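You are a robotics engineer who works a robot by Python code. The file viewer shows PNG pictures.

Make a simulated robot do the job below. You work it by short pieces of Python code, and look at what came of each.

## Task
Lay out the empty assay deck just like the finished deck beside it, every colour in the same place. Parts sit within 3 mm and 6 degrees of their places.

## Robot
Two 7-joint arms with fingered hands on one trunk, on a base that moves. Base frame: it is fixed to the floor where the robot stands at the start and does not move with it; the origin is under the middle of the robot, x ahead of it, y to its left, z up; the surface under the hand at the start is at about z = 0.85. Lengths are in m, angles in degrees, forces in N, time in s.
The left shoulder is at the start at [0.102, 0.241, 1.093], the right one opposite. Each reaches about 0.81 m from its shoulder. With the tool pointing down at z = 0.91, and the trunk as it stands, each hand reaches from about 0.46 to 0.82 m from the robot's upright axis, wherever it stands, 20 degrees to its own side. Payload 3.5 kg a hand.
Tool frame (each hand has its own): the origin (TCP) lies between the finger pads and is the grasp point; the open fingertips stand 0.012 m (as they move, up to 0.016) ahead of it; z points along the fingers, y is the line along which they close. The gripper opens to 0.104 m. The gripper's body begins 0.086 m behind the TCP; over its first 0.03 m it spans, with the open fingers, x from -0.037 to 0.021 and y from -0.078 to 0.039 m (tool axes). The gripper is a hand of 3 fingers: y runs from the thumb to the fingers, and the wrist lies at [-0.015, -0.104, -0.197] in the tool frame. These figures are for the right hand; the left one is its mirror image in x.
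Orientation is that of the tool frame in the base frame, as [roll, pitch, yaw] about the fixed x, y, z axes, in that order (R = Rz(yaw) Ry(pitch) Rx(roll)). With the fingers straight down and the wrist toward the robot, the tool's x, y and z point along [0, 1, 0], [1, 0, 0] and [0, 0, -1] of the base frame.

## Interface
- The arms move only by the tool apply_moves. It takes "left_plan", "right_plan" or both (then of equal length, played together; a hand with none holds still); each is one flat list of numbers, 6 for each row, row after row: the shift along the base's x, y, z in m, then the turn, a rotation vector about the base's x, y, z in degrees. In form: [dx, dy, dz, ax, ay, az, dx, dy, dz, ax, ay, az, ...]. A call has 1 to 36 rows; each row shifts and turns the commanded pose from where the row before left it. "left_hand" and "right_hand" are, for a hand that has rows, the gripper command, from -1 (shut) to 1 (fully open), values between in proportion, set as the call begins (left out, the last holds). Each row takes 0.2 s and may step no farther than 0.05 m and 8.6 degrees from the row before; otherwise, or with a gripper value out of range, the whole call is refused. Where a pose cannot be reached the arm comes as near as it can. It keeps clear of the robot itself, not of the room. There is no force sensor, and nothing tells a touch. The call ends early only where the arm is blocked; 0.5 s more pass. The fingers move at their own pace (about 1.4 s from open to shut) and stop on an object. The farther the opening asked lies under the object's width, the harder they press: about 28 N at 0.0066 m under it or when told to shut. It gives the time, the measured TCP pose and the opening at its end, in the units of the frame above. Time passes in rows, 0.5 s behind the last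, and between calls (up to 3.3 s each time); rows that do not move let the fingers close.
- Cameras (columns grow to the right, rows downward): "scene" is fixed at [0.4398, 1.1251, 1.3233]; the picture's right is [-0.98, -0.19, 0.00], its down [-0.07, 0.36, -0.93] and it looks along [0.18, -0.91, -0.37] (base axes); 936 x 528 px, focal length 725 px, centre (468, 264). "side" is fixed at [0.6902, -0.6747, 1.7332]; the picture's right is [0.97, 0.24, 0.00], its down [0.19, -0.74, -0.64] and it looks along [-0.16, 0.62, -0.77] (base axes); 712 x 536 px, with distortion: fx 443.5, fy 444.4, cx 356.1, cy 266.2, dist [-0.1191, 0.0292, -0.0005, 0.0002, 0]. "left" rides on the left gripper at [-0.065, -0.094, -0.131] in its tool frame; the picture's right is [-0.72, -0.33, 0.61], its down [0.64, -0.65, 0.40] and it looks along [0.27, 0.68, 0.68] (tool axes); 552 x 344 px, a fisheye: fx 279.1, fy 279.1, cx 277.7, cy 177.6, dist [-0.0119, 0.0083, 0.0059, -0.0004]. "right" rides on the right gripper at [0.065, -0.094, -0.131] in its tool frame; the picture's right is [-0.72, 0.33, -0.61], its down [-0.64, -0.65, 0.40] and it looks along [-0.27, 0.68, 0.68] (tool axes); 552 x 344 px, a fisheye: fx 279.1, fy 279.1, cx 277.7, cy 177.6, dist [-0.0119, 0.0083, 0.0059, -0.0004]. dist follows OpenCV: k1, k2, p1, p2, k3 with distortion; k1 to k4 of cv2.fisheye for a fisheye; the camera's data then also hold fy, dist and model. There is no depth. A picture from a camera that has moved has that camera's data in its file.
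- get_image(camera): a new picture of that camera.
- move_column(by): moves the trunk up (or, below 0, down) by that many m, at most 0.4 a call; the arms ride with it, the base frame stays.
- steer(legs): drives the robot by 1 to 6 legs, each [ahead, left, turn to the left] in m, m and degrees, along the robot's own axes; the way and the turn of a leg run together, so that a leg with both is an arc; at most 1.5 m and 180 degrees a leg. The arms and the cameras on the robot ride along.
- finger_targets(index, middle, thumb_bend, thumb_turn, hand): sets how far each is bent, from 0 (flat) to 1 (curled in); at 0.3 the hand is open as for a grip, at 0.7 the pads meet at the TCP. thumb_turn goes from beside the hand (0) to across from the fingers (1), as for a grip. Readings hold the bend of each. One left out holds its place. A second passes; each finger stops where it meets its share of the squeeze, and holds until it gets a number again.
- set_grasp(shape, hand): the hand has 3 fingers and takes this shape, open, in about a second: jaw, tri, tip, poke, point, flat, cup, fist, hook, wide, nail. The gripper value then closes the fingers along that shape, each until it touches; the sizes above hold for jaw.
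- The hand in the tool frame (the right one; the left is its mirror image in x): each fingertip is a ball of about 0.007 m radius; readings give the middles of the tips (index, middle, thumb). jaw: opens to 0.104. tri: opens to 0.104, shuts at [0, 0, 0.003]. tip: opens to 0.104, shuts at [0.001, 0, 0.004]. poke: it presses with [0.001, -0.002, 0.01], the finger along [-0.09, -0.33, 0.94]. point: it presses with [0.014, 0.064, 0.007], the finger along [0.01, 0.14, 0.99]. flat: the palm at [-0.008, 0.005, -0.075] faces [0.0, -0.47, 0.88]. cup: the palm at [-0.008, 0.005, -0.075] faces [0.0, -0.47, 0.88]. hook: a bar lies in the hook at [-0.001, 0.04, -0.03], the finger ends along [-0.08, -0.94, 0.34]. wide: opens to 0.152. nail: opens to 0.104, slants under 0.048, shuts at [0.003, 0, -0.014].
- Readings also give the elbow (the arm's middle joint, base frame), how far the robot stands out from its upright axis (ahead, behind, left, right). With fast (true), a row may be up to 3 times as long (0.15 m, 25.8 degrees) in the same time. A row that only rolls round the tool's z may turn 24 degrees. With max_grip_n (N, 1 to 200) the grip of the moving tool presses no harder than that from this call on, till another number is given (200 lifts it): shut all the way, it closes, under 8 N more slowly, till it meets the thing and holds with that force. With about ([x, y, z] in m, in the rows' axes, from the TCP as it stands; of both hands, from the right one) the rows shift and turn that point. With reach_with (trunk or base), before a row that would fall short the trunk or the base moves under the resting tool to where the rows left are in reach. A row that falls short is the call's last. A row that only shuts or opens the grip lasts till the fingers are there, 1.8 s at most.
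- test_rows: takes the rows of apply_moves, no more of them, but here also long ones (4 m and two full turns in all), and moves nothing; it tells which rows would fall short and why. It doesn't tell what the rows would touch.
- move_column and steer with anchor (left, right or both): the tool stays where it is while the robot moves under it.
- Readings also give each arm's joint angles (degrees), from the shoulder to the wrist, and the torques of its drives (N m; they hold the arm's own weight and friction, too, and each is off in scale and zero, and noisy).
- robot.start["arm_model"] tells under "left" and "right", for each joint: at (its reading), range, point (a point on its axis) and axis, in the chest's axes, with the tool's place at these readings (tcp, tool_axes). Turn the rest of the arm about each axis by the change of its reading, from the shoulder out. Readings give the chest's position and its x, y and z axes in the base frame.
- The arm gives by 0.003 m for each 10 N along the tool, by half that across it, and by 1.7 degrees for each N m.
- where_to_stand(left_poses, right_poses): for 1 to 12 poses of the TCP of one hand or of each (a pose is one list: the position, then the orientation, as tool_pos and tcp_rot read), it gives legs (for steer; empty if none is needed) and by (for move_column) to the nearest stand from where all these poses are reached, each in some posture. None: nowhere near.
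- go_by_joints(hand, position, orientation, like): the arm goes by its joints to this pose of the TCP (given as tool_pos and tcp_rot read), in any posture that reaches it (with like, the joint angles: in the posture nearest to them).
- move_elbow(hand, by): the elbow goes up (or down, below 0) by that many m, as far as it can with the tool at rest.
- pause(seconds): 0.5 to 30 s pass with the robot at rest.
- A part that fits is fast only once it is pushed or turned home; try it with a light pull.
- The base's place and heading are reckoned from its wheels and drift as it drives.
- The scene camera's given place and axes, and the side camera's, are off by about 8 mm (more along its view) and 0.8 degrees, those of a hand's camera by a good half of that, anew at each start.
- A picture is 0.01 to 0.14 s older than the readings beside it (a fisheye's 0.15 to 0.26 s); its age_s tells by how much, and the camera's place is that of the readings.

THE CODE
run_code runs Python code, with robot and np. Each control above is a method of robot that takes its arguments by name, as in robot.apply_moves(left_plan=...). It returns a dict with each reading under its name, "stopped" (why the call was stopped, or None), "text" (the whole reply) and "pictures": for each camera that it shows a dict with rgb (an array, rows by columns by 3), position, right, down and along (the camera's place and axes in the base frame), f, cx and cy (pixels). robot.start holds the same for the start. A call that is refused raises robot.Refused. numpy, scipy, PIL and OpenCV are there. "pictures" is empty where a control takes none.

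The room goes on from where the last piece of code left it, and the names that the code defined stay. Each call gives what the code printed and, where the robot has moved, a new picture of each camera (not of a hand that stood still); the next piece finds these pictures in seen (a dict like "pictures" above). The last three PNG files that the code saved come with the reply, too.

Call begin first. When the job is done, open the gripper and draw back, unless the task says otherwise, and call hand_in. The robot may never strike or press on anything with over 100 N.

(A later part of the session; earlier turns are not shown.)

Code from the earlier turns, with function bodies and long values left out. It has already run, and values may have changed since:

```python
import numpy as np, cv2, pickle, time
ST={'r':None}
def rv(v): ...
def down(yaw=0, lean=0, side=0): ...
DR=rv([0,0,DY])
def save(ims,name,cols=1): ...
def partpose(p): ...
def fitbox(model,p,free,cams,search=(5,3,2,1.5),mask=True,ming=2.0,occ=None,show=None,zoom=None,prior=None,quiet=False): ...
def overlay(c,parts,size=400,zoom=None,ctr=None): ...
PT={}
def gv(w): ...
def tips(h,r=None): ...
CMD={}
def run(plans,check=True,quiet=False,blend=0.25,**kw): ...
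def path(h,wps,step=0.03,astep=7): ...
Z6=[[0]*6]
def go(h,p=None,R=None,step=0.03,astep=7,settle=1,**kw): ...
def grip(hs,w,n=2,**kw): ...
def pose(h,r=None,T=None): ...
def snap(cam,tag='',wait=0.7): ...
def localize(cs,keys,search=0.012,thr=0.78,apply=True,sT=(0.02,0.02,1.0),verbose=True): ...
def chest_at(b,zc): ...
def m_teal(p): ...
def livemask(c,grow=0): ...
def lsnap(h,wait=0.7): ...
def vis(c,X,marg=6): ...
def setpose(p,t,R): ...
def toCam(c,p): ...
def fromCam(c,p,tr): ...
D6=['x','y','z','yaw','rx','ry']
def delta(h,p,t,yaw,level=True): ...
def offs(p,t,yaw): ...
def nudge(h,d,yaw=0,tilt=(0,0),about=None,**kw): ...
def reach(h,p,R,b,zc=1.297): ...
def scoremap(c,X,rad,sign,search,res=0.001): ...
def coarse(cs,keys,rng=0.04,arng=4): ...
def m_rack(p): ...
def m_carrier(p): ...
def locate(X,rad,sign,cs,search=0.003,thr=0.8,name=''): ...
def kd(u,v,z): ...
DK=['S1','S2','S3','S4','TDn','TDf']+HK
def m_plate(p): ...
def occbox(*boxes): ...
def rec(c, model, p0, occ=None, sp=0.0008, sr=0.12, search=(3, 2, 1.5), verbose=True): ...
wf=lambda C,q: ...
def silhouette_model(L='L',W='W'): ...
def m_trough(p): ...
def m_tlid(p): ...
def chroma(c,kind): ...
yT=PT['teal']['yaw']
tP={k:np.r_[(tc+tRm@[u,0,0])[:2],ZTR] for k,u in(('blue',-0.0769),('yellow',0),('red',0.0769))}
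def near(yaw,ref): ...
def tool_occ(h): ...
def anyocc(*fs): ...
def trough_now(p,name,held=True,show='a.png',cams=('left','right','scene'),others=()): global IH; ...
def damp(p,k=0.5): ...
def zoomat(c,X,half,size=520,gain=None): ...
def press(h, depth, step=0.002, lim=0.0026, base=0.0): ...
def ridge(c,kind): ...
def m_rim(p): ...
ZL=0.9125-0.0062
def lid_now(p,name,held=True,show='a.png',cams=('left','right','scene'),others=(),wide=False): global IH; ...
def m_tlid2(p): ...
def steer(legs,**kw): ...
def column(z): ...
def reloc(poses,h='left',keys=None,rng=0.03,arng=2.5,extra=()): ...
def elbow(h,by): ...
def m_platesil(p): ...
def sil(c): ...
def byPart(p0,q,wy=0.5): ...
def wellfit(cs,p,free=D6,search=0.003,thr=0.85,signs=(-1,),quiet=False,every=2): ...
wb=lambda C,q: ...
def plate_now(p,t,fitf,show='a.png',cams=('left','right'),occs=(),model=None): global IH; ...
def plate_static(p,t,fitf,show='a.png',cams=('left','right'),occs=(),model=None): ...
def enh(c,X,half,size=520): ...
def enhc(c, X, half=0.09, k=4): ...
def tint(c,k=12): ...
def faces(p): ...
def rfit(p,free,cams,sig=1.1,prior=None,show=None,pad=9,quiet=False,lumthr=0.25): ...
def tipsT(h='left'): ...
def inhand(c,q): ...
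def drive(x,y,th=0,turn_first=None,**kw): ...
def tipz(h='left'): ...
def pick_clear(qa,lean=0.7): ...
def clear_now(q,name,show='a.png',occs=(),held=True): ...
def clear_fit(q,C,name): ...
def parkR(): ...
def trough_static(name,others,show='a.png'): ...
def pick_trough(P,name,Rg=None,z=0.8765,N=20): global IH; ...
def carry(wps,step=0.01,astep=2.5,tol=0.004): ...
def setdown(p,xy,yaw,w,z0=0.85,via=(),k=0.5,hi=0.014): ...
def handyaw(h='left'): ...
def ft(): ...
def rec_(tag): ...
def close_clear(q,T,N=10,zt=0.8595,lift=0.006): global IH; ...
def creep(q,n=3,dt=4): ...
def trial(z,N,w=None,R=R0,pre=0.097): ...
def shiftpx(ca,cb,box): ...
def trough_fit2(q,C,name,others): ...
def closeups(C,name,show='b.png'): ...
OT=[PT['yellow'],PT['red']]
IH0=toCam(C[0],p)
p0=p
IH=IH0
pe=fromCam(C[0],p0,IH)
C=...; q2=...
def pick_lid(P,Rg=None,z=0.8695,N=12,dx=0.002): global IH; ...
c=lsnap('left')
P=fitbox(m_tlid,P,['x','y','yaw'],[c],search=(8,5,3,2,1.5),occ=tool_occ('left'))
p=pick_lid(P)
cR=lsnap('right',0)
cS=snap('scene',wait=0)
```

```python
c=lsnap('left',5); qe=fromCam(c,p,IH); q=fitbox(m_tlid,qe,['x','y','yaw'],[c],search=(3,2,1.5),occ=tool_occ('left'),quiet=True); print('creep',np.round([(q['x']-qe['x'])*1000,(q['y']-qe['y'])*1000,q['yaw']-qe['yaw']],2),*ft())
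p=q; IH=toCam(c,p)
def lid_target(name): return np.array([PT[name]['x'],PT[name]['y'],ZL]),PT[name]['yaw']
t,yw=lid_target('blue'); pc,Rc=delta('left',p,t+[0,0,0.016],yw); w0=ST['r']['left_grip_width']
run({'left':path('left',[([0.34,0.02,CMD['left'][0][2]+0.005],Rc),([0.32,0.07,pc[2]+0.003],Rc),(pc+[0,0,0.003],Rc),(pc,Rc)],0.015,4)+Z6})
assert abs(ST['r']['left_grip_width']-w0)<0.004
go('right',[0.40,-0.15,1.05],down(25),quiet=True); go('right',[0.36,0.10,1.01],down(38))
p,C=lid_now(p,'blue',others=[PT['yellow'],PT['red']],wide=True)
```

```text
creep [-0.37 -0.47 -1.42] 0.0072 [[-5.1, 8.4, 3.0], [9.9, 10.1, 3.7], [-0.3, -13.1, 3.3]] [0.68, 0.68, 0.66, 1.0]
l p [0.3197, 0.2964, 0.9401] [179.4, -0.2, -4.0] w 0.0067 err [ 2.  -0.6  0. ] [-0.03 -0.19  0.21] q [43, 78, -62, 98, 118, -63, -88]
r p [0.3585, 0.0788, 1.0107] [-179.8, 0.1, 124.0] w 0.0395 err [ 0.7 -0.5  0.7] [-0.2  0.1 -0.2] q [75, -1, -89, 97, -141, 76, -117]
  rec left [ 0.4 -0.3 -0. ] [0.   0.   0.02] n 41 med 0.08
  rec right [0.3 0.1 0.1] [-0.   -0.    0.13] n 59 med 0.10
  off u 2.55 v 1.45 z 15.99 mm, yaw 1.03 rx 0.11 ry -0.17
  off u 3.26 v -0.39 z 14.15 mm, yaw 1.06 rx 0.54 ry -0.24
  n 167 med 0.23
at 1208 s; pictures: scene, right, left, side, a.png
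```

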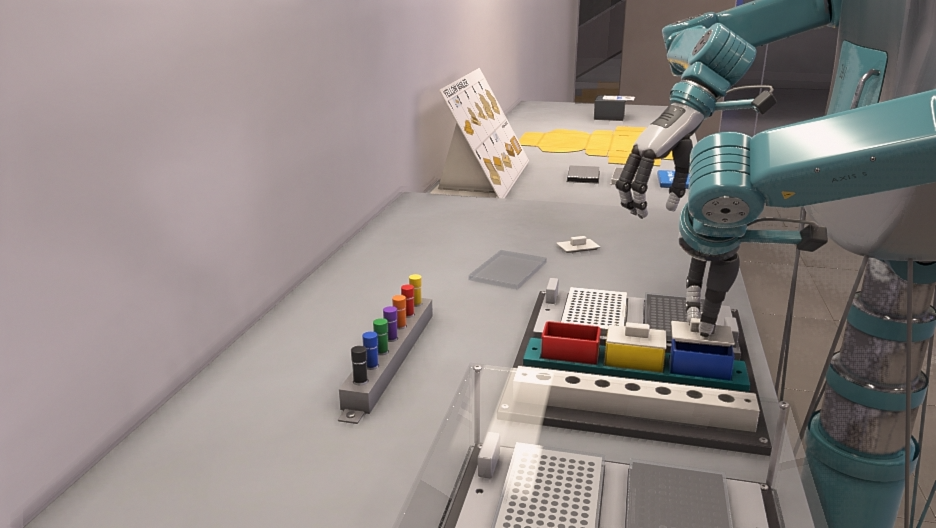

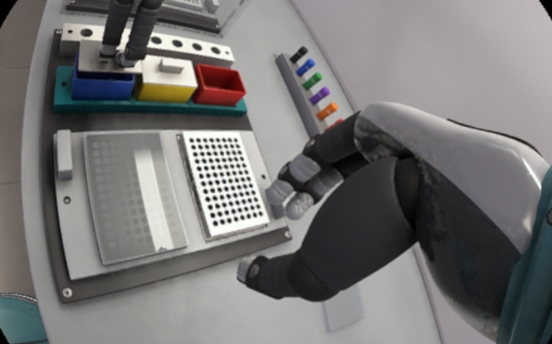

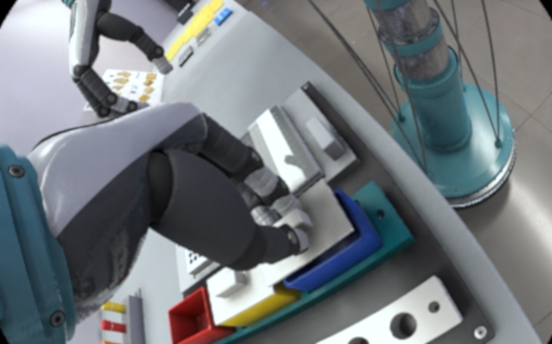

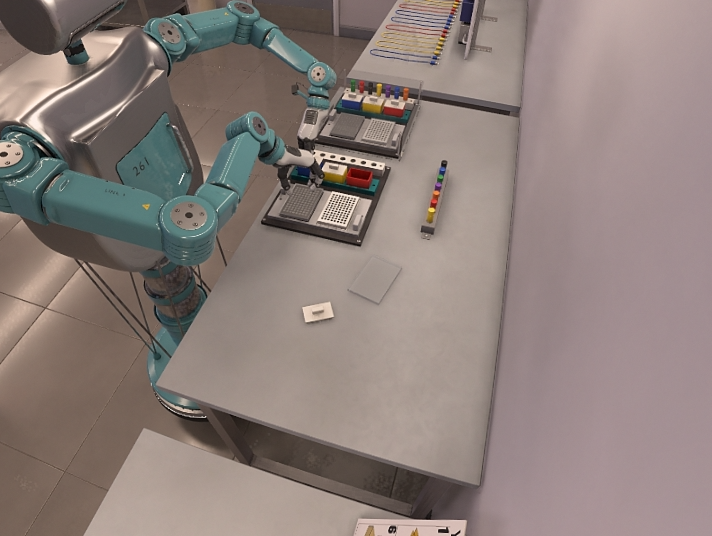

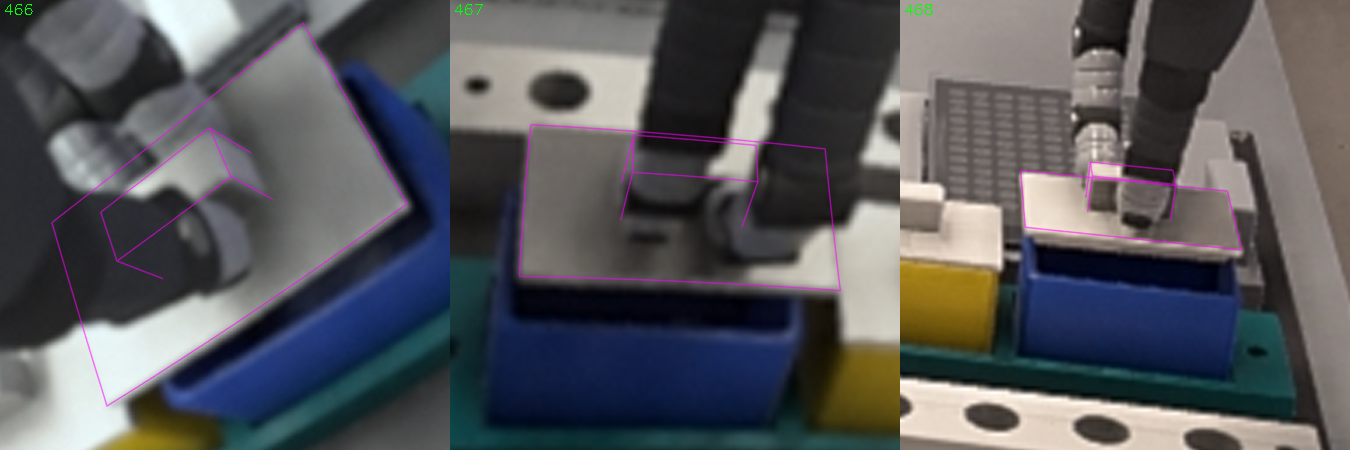

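```python
pc,Rc=delta('left',damp(p),t+[0,0,0.0065],yw); go('left',pc,Rc,step=0.004,blend=0)
p,C=lid_now(p,'blue',others=[PT['yellow'],PT['red']])
```

```text
l p [0.3149, 0.2972, 0.9321] [179.4, -0.2, -5.0] w 0.0056 err [-0.2 -0.7 -0.3] [ 0.24 -0.27  0.21] q [44, 78, -64, 98, 118, -62, -90]
  rec left [ 0.3 -0.6 -0. ] [0.   0.   0.01] n 53 med 0.14
  rec right [0.2 0.1 0.1] [-0.   -0.01  0.11] n 60 med 0.12
  off u 0.20 v 0.67 z 6.24 mm, yaw -0.35 rx 0.52 ry -0.23
  off u 0.10 v 0.29 z 7.33 mm, yaw -0.51 rx 1.07 ry -0.14
  n 145 med 0.19
at 1209 s; pictures: scene, left, side, a.png
```

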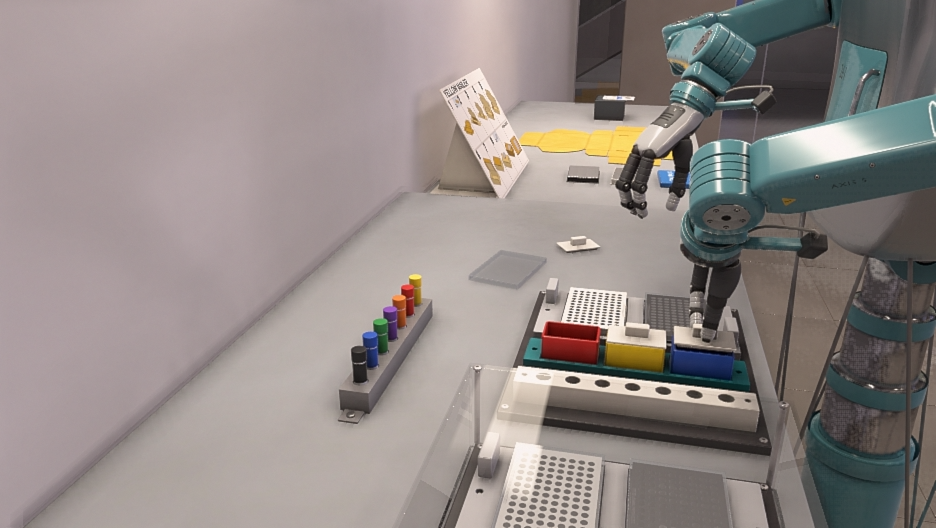

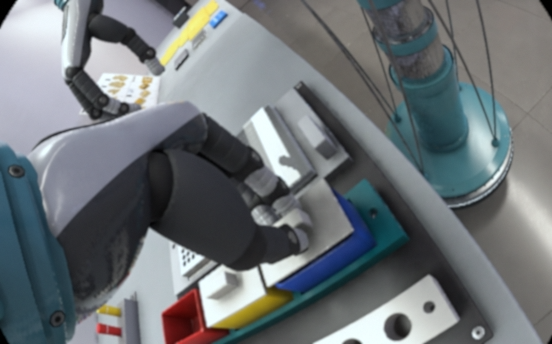

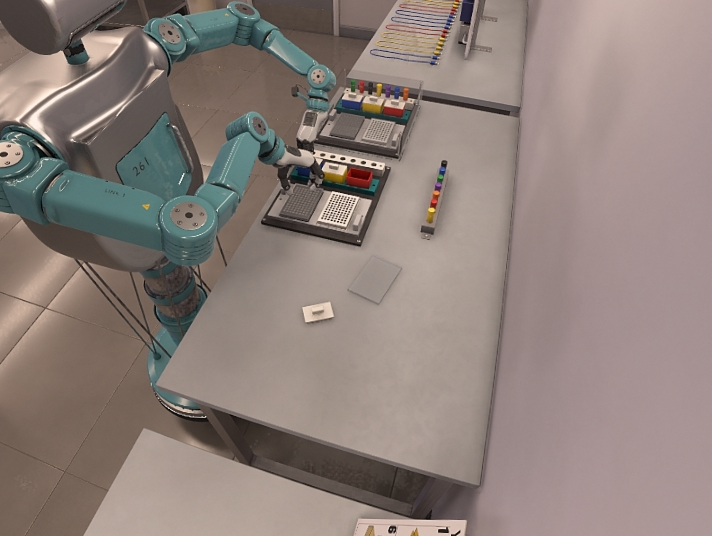

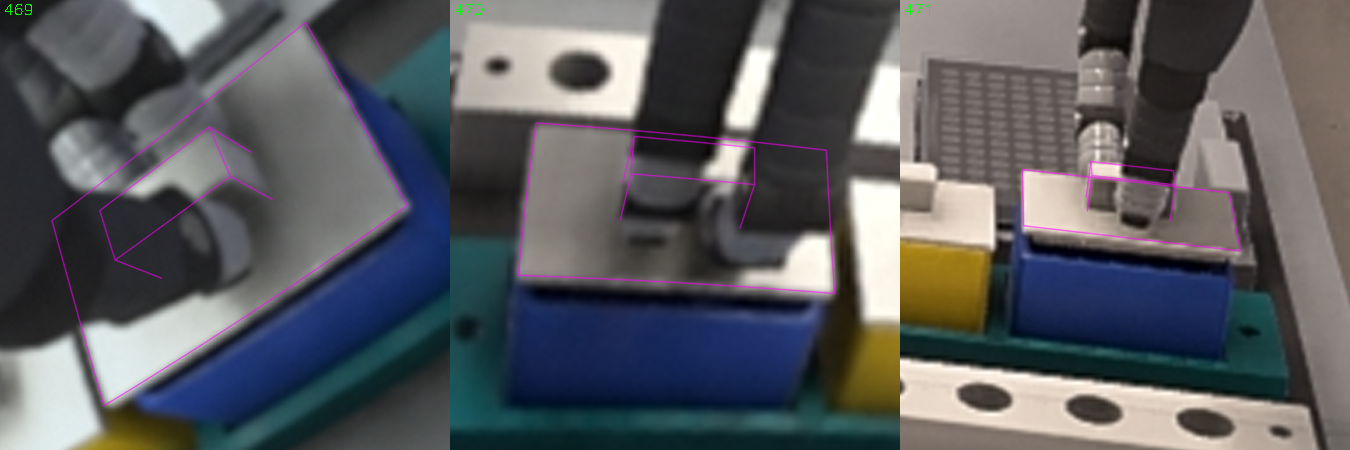

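```python
nudge('left',DR@np.array([-0.0001,-0.0003,0]),yaw=0.35)
d,e=press('left',0.009,step=0.0015,lim=0.002)
p,C=lid_now(p,'blue',others=[PT['yellow'],PT['red']])
```

```text
l p [0.3149, 0.2972, 0.9322] [179.4, -0.2, -5.0] w 0.0056 err [-0.1 -0.4 -0.2] [ 0.24 -0.27 -0.14] q [44, 78, -64, 98, 118, -62, -90]
  pressed 9.0 of 9.0 mm, lag [np.float64(-0.4), np.float64(-0.0), np.float64(1.1), np.float64(0.3), np.float64(1.8), np.float64(3.2)]
  rec left [ 0.6 -0.2 -0. ] [0.   0.   0.05] n 37 med 0.11
  rec right [0.2 0.1 0.1] [-0.   -0.01  0.13] n 58 med 0.11
  off u -0.13 v 1.08 z 2.62 mm, yaw 0.67 rx 0.96 ry -0.02
  off u -0.75 v -0.30 z 1.99 mm, yaw -0.67 rx 0.65 ry 2.81
  n 145 med 0.27
at 1213 s; pictures: scene, left, side, a.png
```

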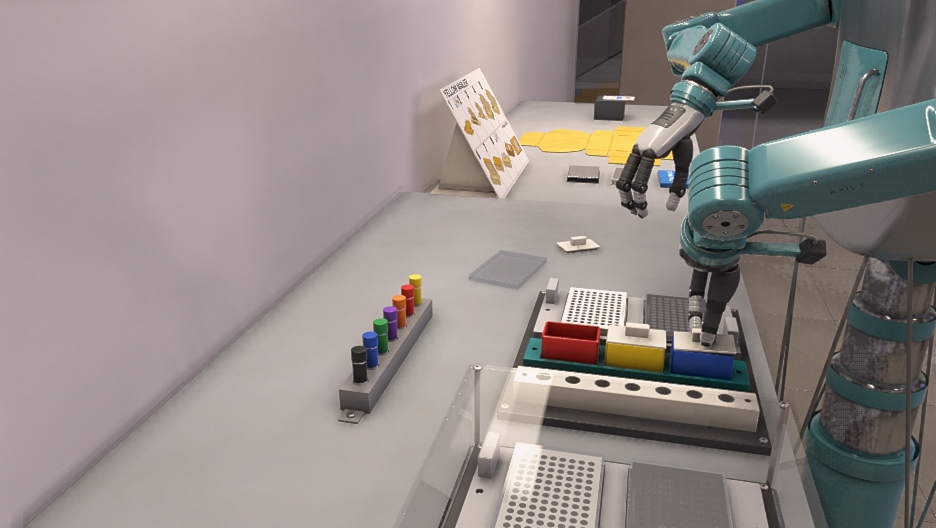

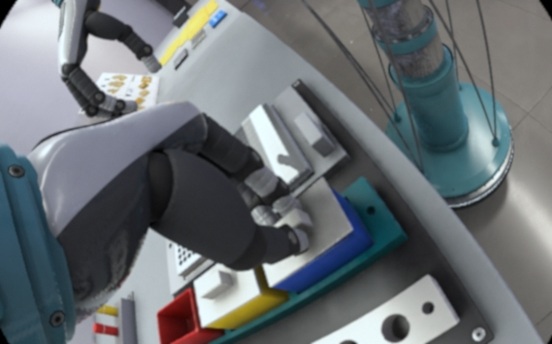

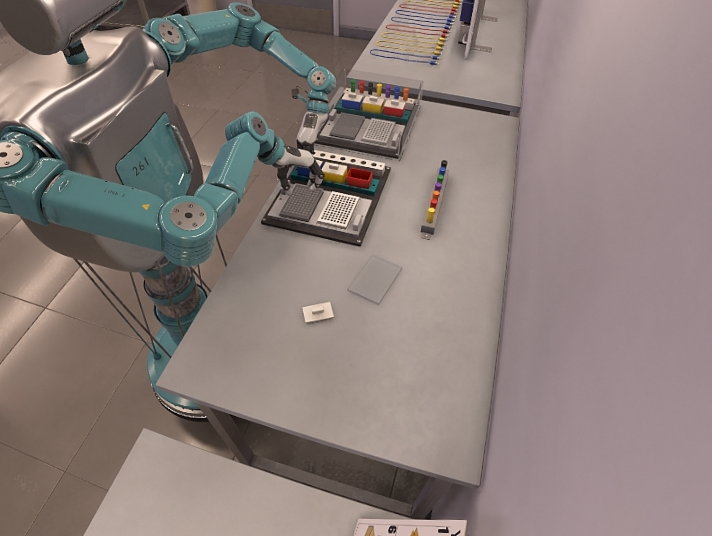

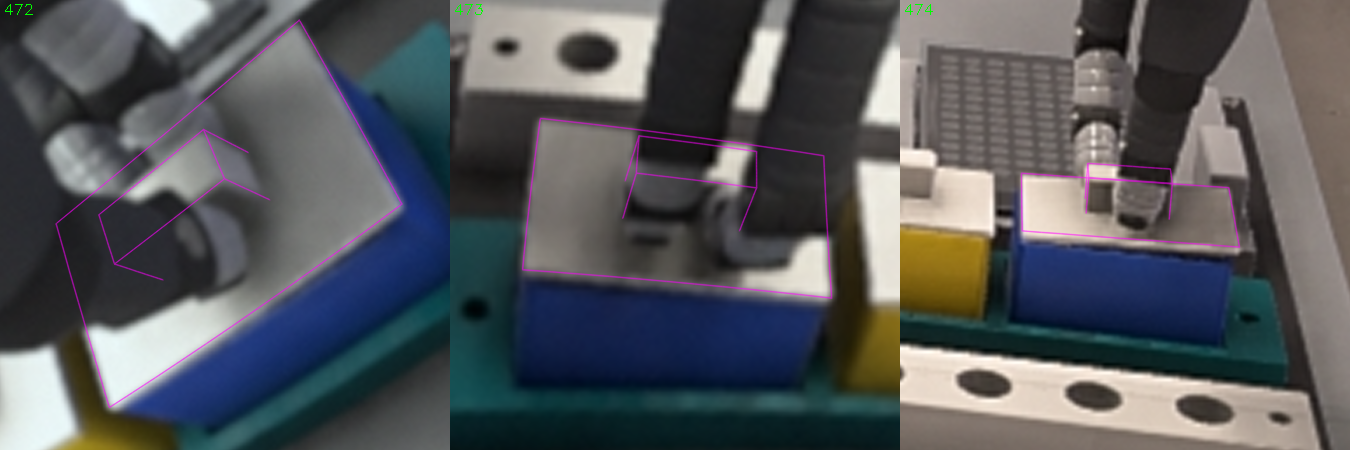

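```python
nudge('left',DR@np.array([0.0013,0,0.0015]),yaw=0.3)
p,C=lid_now(p,'blue',others=[PT['yellow'],PT['red']])
```

```text
l p [0.3153, 0.297, 0.9259] [179.3, 0.0, -4.6] w 0.0056 err [-1.  -0.5  1. ] [ 0.15 -0.07 -0.04] q [44, 77, -65, 97, 118, -62, -90]
  rec left [ 0.6 -0.3 -0. ] [0.   0.   0.02] n 38 med 0.11
  rec right [0.2 0.1 0.1] [-0.   -0.01  0.14] n 59 med 0.10
  off u 0.11 v 1.12 z -0.39 mm, yaw -1.20 rx 0.65 ry 2.83
  off u 1.16 v -0.04 z -0.29 mm, yaw 0.19 rx -0.01 ry -0.12
  n 164 med 0.28
at 1215 s; pictures: scene, side, a.png
```

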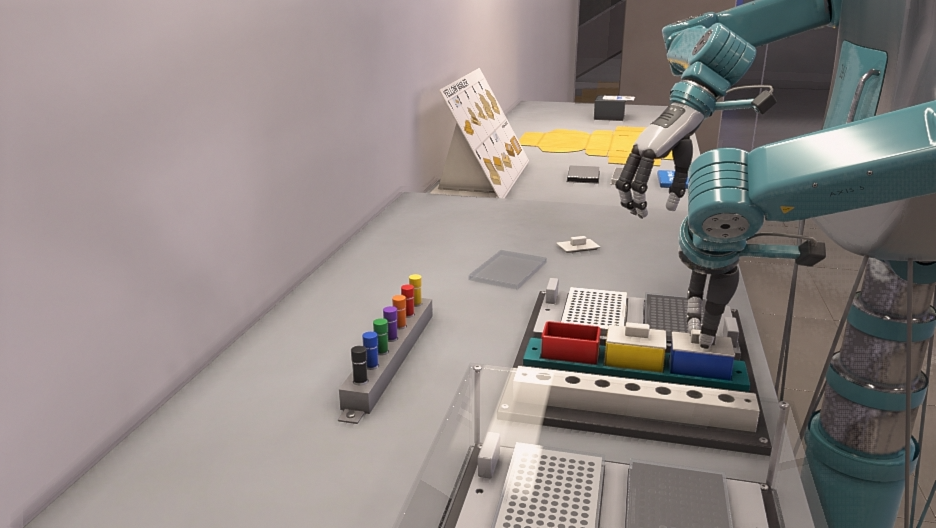

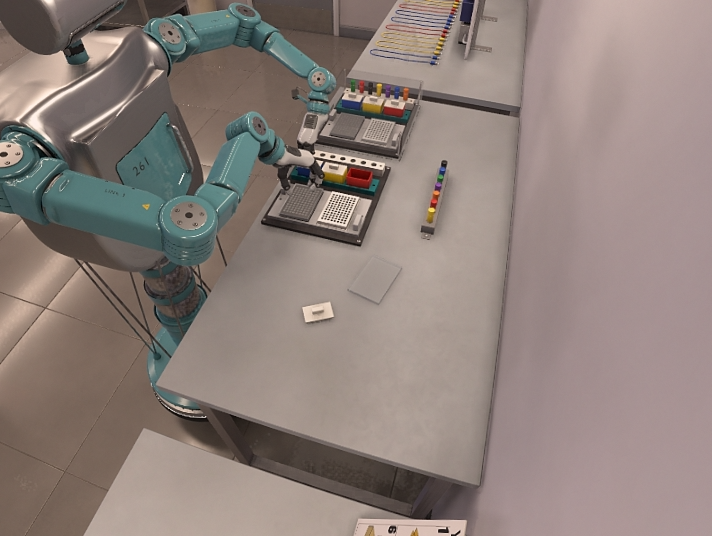

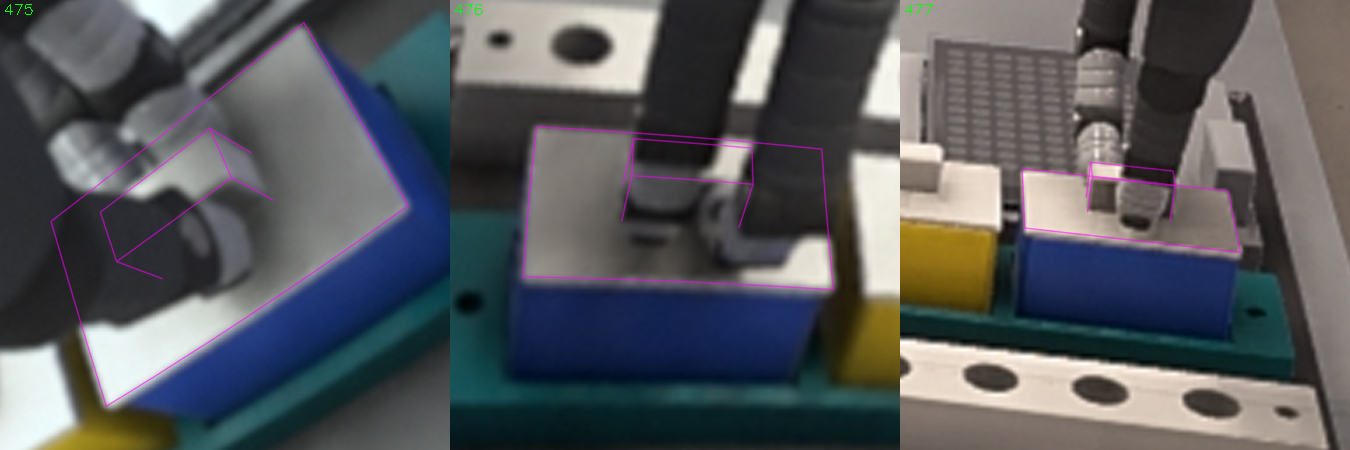

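```python
nudge('left',DR@np.array([-0.0005,0,0.0002]))
grip('left',0.028,n=4); nudge('left',[0,0,0.03],step=0.006)
qs=dict(p,x=t[0],y=t[1],z=ZL,yaw=yw,rx=0,ry=0)
go('left',[0.325,0.35,0.985],down(-88))
PT['lid2'],C=lid_now(qs,'blue',held=False,others=[PT['yellow'],PT['red']],show='b.png')
go('right',[0.42,-0.20,1.06],down(20),quiet=True); go('right',[0.42,-0.36,1.03],down(15),quiet=True)
P=PT['lid3']
go('left',[0.44,0.05,0.98],down(-68),left_hand=gv(0.03)); go('left',[P['x'],P['y']+0.003,0.915],down(P['yaw']-90,0.7))
c=lsnap('left'); P=fitbox(m_tlid,P,['x','y','yaw'],[c],search=(8,5,3,2,1.5),occ=tool_occ('left'))
p=pick_lid(P)
```

```text
l p [0.3153, 0.297, 0.9259] [179.3, 0.0, -4.6] w 0.0056 err [-0.5 -0.5  0.8] [ 0.15 -0.07 -0.04] q [44, 77, -65, 97, 118, -62, -90]
l p [0.3153, 0.2969, 0.9259] [179.3, 0.0, -4.6] w 0.0295 err [-0.4 -0.6  0.8] [ 0.15 -0.07 -0.04] q [44, 77, -65, 97, 118, -62, -90]
l p [0.3174, 0.2979, 0.9563] [179.3, -0.1, -4.5] w 0.0295 err [1.6 0.5 1.2] [ 0.15 -0.17  0.06] q [46, 80, -63, 100, 118, -64, -87]
l p [0.3415, 0.3312, 0.987] [179.9, 0.2, -1.9] w 0.0295 err [2.  0.2 2. ] [-0.11  0.2  -0.1 ] q [49, 80, -60, 93, 120, -72, -87]
  rec left [-0.2 -0.4  0.1] [ 0.   -0.    0.05] n 56 med 0.09
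  rec right [0.2 0.1 0.1] [-0.   -0.    0.15] n 62 med 0.10
  off u 0.63 v 0.98 z 0.00 mm, yaw 0.95 rx 0.00 ry 0.00
  off u 0.87 v 0.32 z -0.01 mm, yaw 1.04 rx -0.11 ry -0.39
  n 213 med 0.17
l p [0.4345, 0.0241, 0.9803] [-179.7, 0.0, 18.3] w 0.0301 err [ 0.2 -0.1  0.3] [0.28 0.11 0.1 ] q [64, 39, -71, 97, 78, -57, -18]
l p [0.4512, -0.1655, 0.9143] [179.5, 0.1, 23.9] w 0.0303 err [-0.6 -0.2 -0.7] [ 0.13  0.18 -0.14] q [62, 4, -76, 66, 60, -49, -5]
{'L': 0.0677, 'W': 0.0439, 'H': 0.0062, 'kl': 0.0264, 'kw': 0.0111, 'kh': 0.0132, 'x': 0.4722, 'y': -0.1422, 'z': 0.85, 'yaw': 28.33, '_n': 75, '_med': 0.0826, 'rx': 0, 'ry': 0}
l p [0.4521, -0.1715, 0.8855] [179.5, 0.1, 24.6] w 0.0303 err [ 0.2 -0.9 -1.5] [0.13 0.18 0.06] q [60, 2, -77, 60, 60, -46, -8]
tips round the knob [[-8.5, -23.2, 31.9], [8.4, -22.8, 32.3], [-2.8, 22.2, 32.4]] dyaw -0.1
l p [0.4523, -0.1707, 0.8692] [179.5, 0.1, 24.6] w 0.0303 err [ 0.  -0.4 -0.3] [0.1  0.14 0.05] q [59, 0, -77, 57, 60, -44, -10]
[15.5 15.9 16. ]
l p [0.4524, -0.1708, 0.8694] [179.5, 0.1, 24.6] w 0.0048 err [ 0.1 -0.5 -0.1] [0.1  0.14 0.05] q [59, 0, -77, 57, 60, -44, -10]
[15.  15.7 16. ] 0.0048 [[-5.7, 7.4, 4.5], [10.7, 9.4, 3.8], [0.3, -12.5, 3.3]] [0.68, 0.68, 0.66, 1.0]
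{'L': 0.0677, 'W': 0.0439, 'H': 0.0062, 'kl': 0.0264, 'kw': 0.0111, 'kh': 0.0132, 'x': 0.4704, 'y': -0.1416, 'z': 0.85, 'yaw': 24.59, '_n': 52, '_med': 0.1459, 'rx': 0, 'ry': 0}
l p [0.4526, -0.1702, 0.8782] [179.5, 0.0, 24.6] w 0.0046 err [0.3 0.1 0.7] [0.14 0.05 0.05] q [59, 1, -77, 59, 60, -45, -9]
{'L': 0.0677, 'W': 0.0439, 'H': 0.0062, 'kl': 0.0264, 'kw': 0.0111, 'kh': 0.0132, 'x': 0.4706, 'y': -0.1415, 'z': 0.8571, 'yaw': 24.69, '_n': 52, '_med': 0.1397, 'rx': -0.01, 'ry': -0.07}
{'x': 0.4709, 'y': -0.1416, 'z': 0.8571, 'yaw': 24.6408, 'rx': -0.0068, 'ry': -0.0723}
at 1238 s; pictures: scene, right, left, side, b.png, a.png
```

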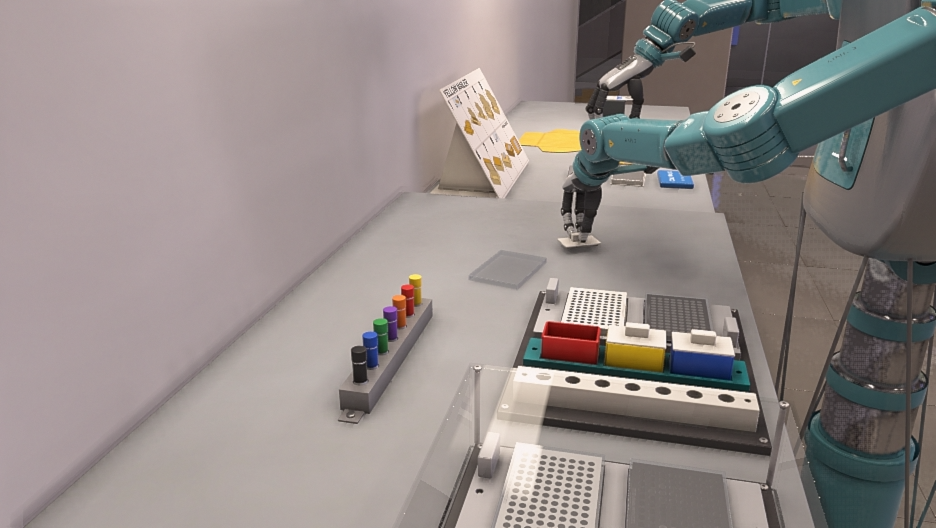

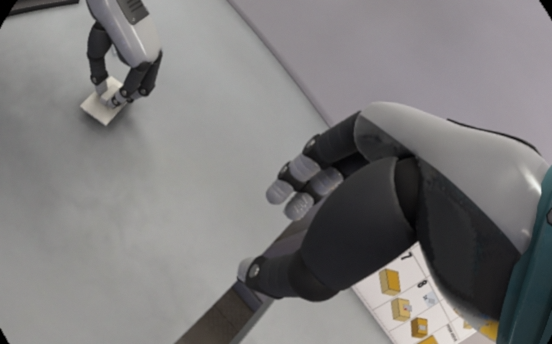

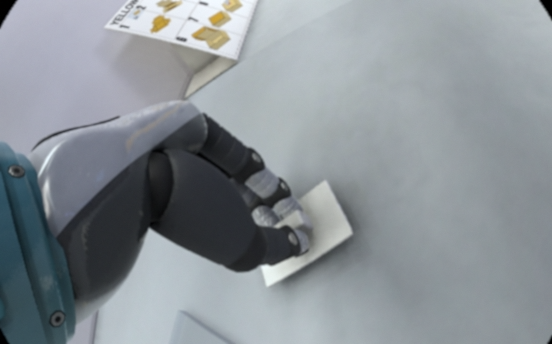

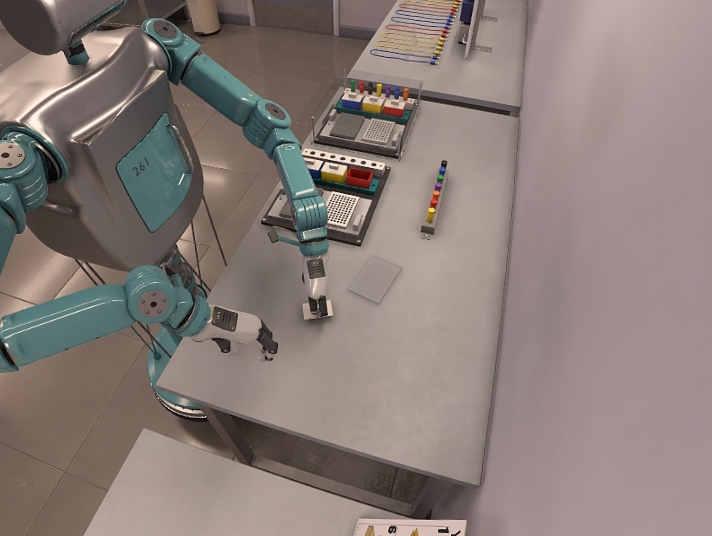

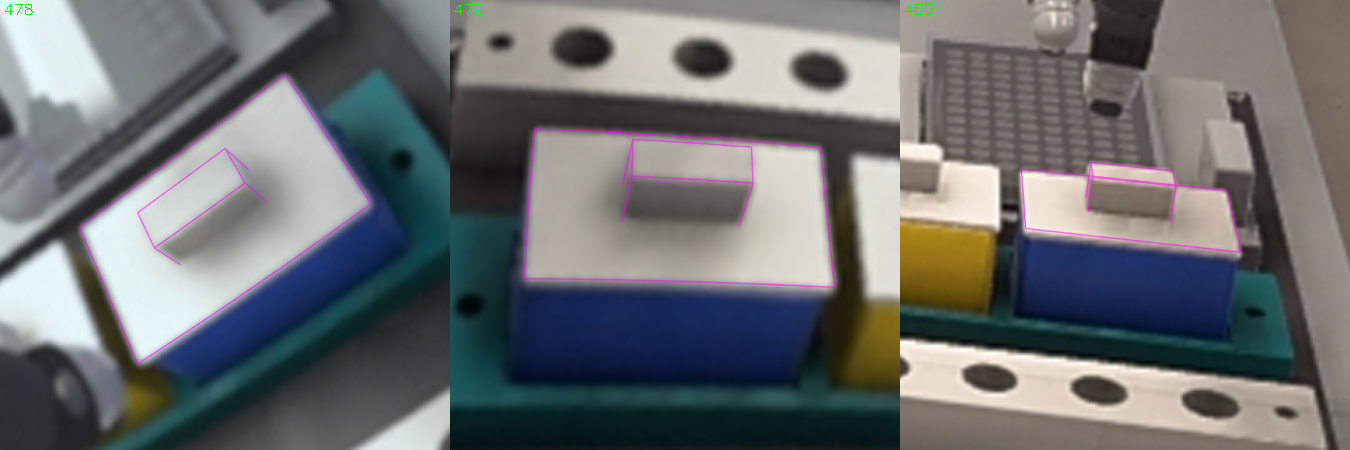

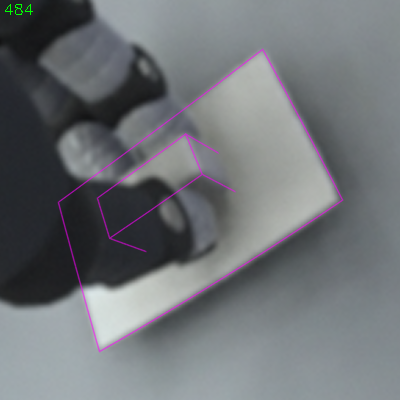

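```python
c=lsnap('left',4); qe=fromCam(c,p,IH); q=fitbox(m_tlid,qe,['x','y','yaw'],[c],search=(3,2,1.5),occ=tool_occ('left'),quiet=True); print('creep',np.round([(q['x']-qe['x'])*1000,(q['y']-qe['y'])*1000,q['yaw']-qe['yaw']],2),*ft())
p=q; IH=toCam(c,p)
t,yw=lid_target('red'); pc,Rc=delta('left',p,t+[0,0,0.016],yw); w0=ST['r']['left_grip_width']
run({'left':path('left',[([0.45,-0.06,CMD['left'][0][2]+0.02],None),([0.45,0.06,pc[2]+0.003],Rc),(pc+[0,0,0.003],Rc),(pc,Rc)],0.015,4)+Z6})
assert abs(ST['r']['left_grip_width']-w0)<0.004
go('right',[0.45,-0.15,1.05],down(25),quiet=True); go('right',[0.47,0.07,1.0],down(38))
OR=[PT['yellow'],PT['blue']]
p,C=lid_now(p,'red',others=OR,wide=True,show='b.png')
pc,Rc=delta('left',damp(p),t+[0,0,0.0065],yw); go('left',pc,Rc,step=0.004,blend=0)
p,C=lid_now(p,'red',others=OR)
```

```text
creep [-0.28 -0.01  1.67] 0.0049 [[-6.8, 8.7, 5.3], [10.9, 9.5, 3.7], [-0.4, -12.7, 2.8]] [0.68, 0.69, 0.66, 1.0]
l p [0.4731, 0.2788, 0.9443] [179.4, 0.1, -3.6] w 0.0049 err [ 1.5 -1.   1.6] [0.04 0.01 0.14] q [62, 47, -61, 53, 108, -82, -94]
r p [0.4666, 0.0405, 0.9994] [179.9, 0.3, 124.5] w 0.0395 err [ 1.1 -1.6 -0.6] [-0.17 -0.26  0.3 ] q [77, 2, -86, 77, -132, 61, -136]
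  rec left [ 0.4 -0.4  0. ] [0.   0.   0.07] n 38 med 0.10
  rec right [0.7 0.2 0. ] [-0.   -0.    0.02] n 48 med 0.12
  off u 2.71 v 0.50 z 17.60 mm, yaw -0.25 rx -0.06 ry -0.11
  off u 3.28 v -0.07 z 17.02 mm, yaw 0.60 rx 2.43 ry -0.23
  n 148 med 0.29
l p [0.4688, 0.2806, 0.9325] [178.1, -0.1, -4.1] w 0.0048 err [-0.1  0.1 -0.1] [-0.06 -0.34  0.21] q [61, 46, -60, 51, 109, -82, -97]
  rec left [-1.2 -0.5 -0.6] [0.   0.   0.06] n 54 med 0.15
  rec right [0.7 0.2 0. ] [-0.   -0.    0.05] n 36 med 0.06
  off u -2.62 v 1.03 z 6.00 mm, yaw -0.54 rx 1.06 ry -0.51
  off u -0.93 v 0.26 z 6.51 mm, yaw -0.90 rx 1.48 ry -0.12
  n 149 med 0.27
at 1256 s; pictures: scene, right, left, side, b.png, a.png
```

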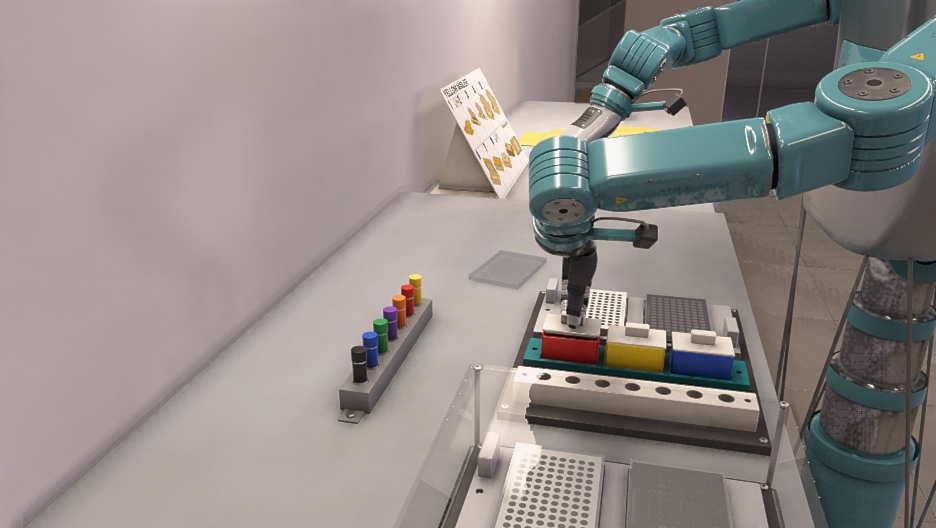

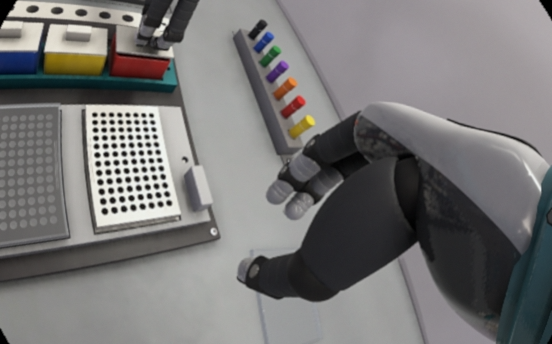

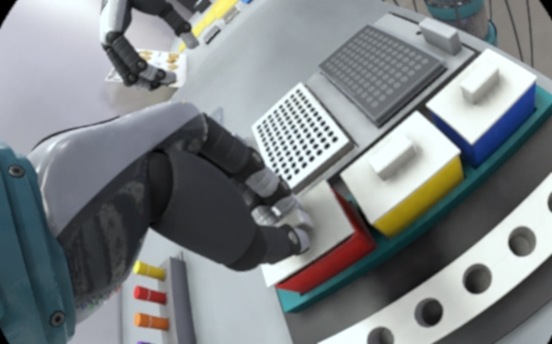

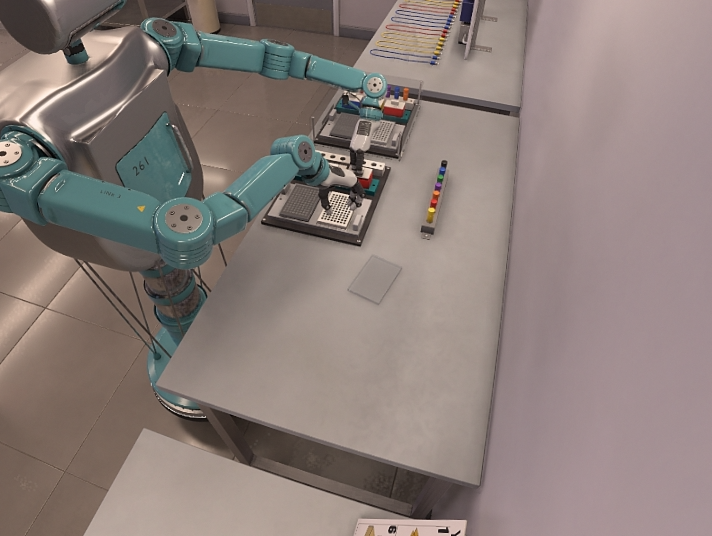

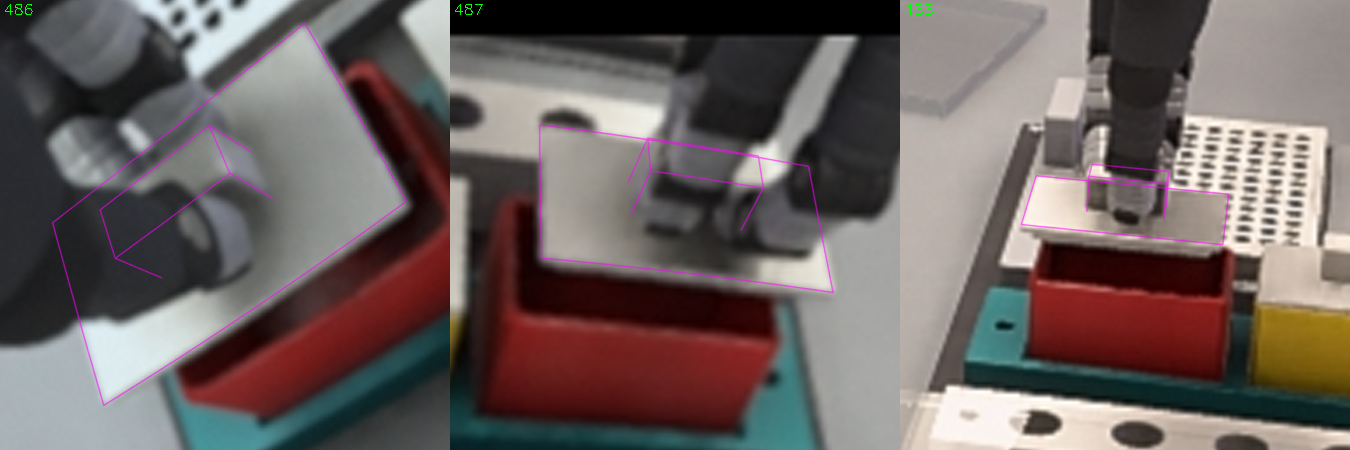

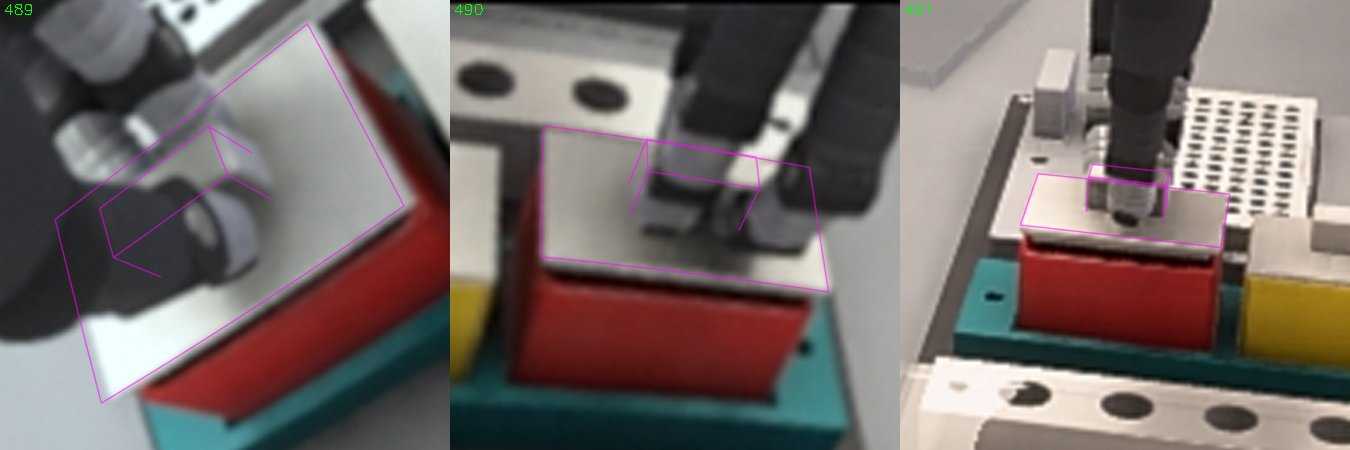

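```python
def lid_now2(p,name,held=True,show='a.png',others=()):
    global IH
    C=[lsnap('left'),lsnap('right',0)]; cS=snap('scene',wait=0)
    C=localize(C,DK,search=0.003,apply=False,sT=(0.0005,0.0005,0.07),verbose=True)
    q=fromCam(C[0],p,IH) if held else p; t,yw=lid_target(name); to=tool_occ('left')
    q=fitbox(m_tlid,q,['x','y','yaw'],C[:1],search=(5,3,2),quiet=True); offs(q,t,yw); C=C+[cS]
    q=fitbox(m_tlid2,q,D6,[dict(c,sil=True) for c in C],search=(2.5,1.5,1.5),occ=anyocc(to,occbox((q,0.028,0.013,0.007,0.020))),quiet=True,prior=dict(x=0.003,y=0.003,z=0.002,yaw=2,rx=2,ry=2)); offs(q,t,yw); print('  n',q['_n'],'med %.2f'%q['_med'])
    if held: IH=toCam(C[0],q)
    if show: save([overlay(c,[(m_tlid,q)],size=450,zoom=3.5 if c['cam']!='right' else 5,ctr=partpose(q)[0]) for c in C],show,len(C))
    return q,C
nudge('left',DR@np.array([0.0008,-0.0002,-0.001]),yaw=0.5)
p,C=lid_now2(p,'red')
```

```text
l p [0.4695, 0.2798, 0.932] [177.9, 0.3, -3.8] w 0.0048 err [-0.1 -0.4  0.4] [-0.25  0.06  0.01] q [61, 46, -60, 50, 109, -82, -97]
TW [ 0.0084 -0.0027  3.7915]
  492 H2:0.2 H3:0.2 H4:0.5 e [0.3 0.  0.6] [-0.   -0.03 -0.01]
  493 S1:0.3 H2:0.2 H3:0.2 H4:0.2 H5:0.3 e [-0.1  0.2 -0.3] [0.01 0.03 0.01]
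  off u -0.71 v 1.81 z 5.92 mm, yaw -0.42 rx 1.46 ry 0.25
  off u 0.10 v -0.32 z 4.54 mm, yaw -0.44 rx 0.70 ry -0.04
  n 152 med 0.21
at 1257 s; pictures: scene, side, a.png
```

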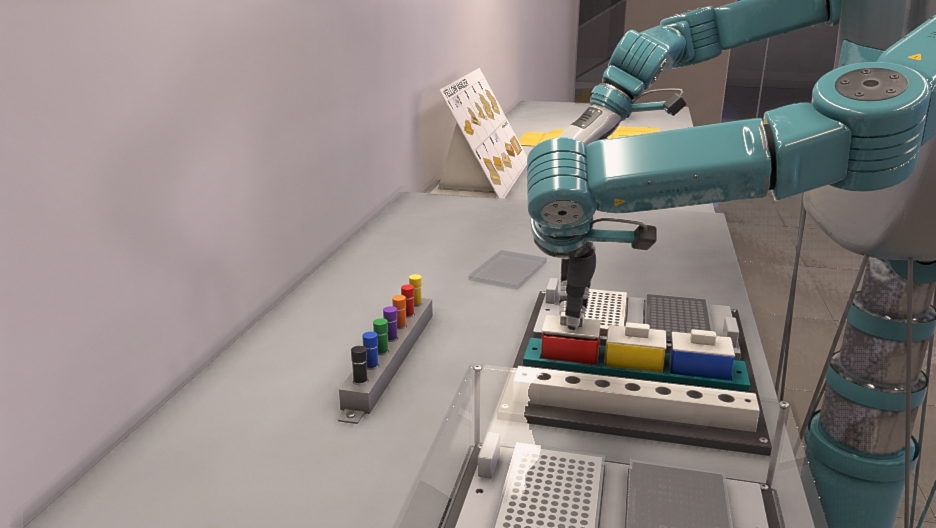

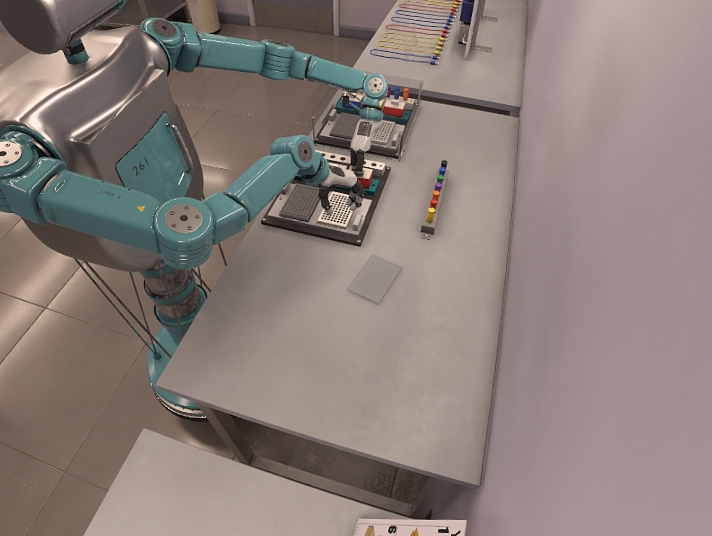

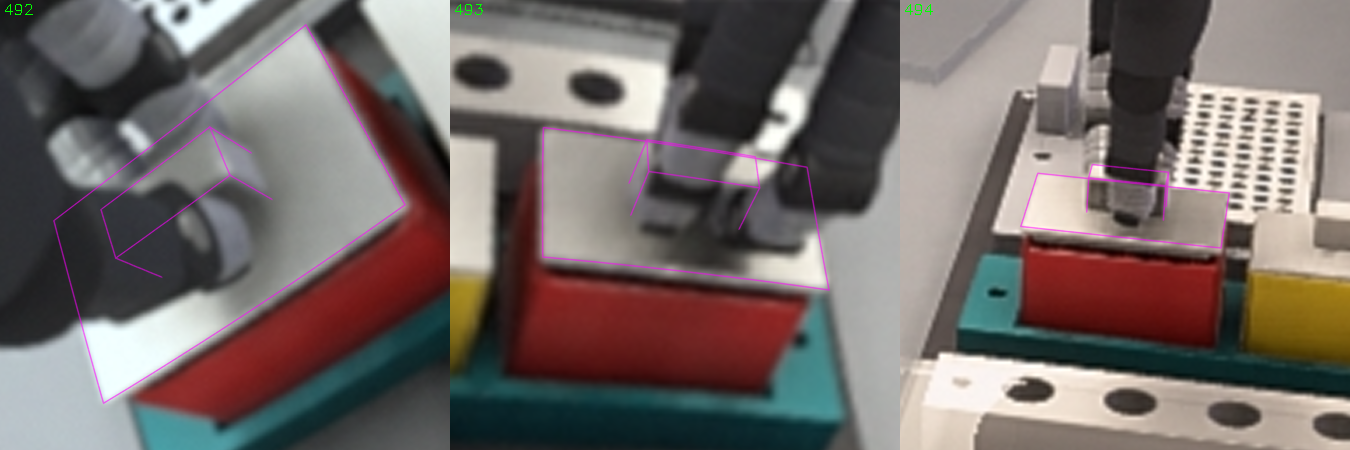

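```python
nudge('left',DR@np.array([0.0002,0.0001,0]),yaw=0.3)
d,e=press('left',0.0065,step=0.0013,lim=0.002)
p,C=lid_now2(p,'red')
```

```text
l p [0.4695, 0.2802, 0.9317] [178.0, 0.2, -3.2] w 0.0048 err [-0.3 -0.1  0.1] [-0.15 -0.04  0.31] q [61, 46, -60, 51, 109, -82, -96]
  pressed 6.5 of 6.5 mm, lag [np.float64(0.6), np.float64(0.2), np.float64(0.6), np.float64(-0.1), np.float64(1.0)]
TW [ 0.0083 -0.003   3.7859]
  495 H2:0.3 H3:0.3 H4:0.7 e [ 0.1 -0.5  1.7] [-0.06 -0.01  0.  ]
  496 S1:0.3 H2:0.2 H3:0.2 H4:0.2 H5:0.3 e [-0.1  0.4 -0.3] [0.03 0.03 0.02]
  off u -0.35 v 1.01 z -1.55 mm, yaw 0.60 rx 0.67 ry 0.02
  off u -0.05 v 0.09 z -0.82 mm, yaw 0.76 rx 0.09 ry 0.03
  n 152 med 0.17
at 1261 s; pictures: scene, left, side, a.png
```

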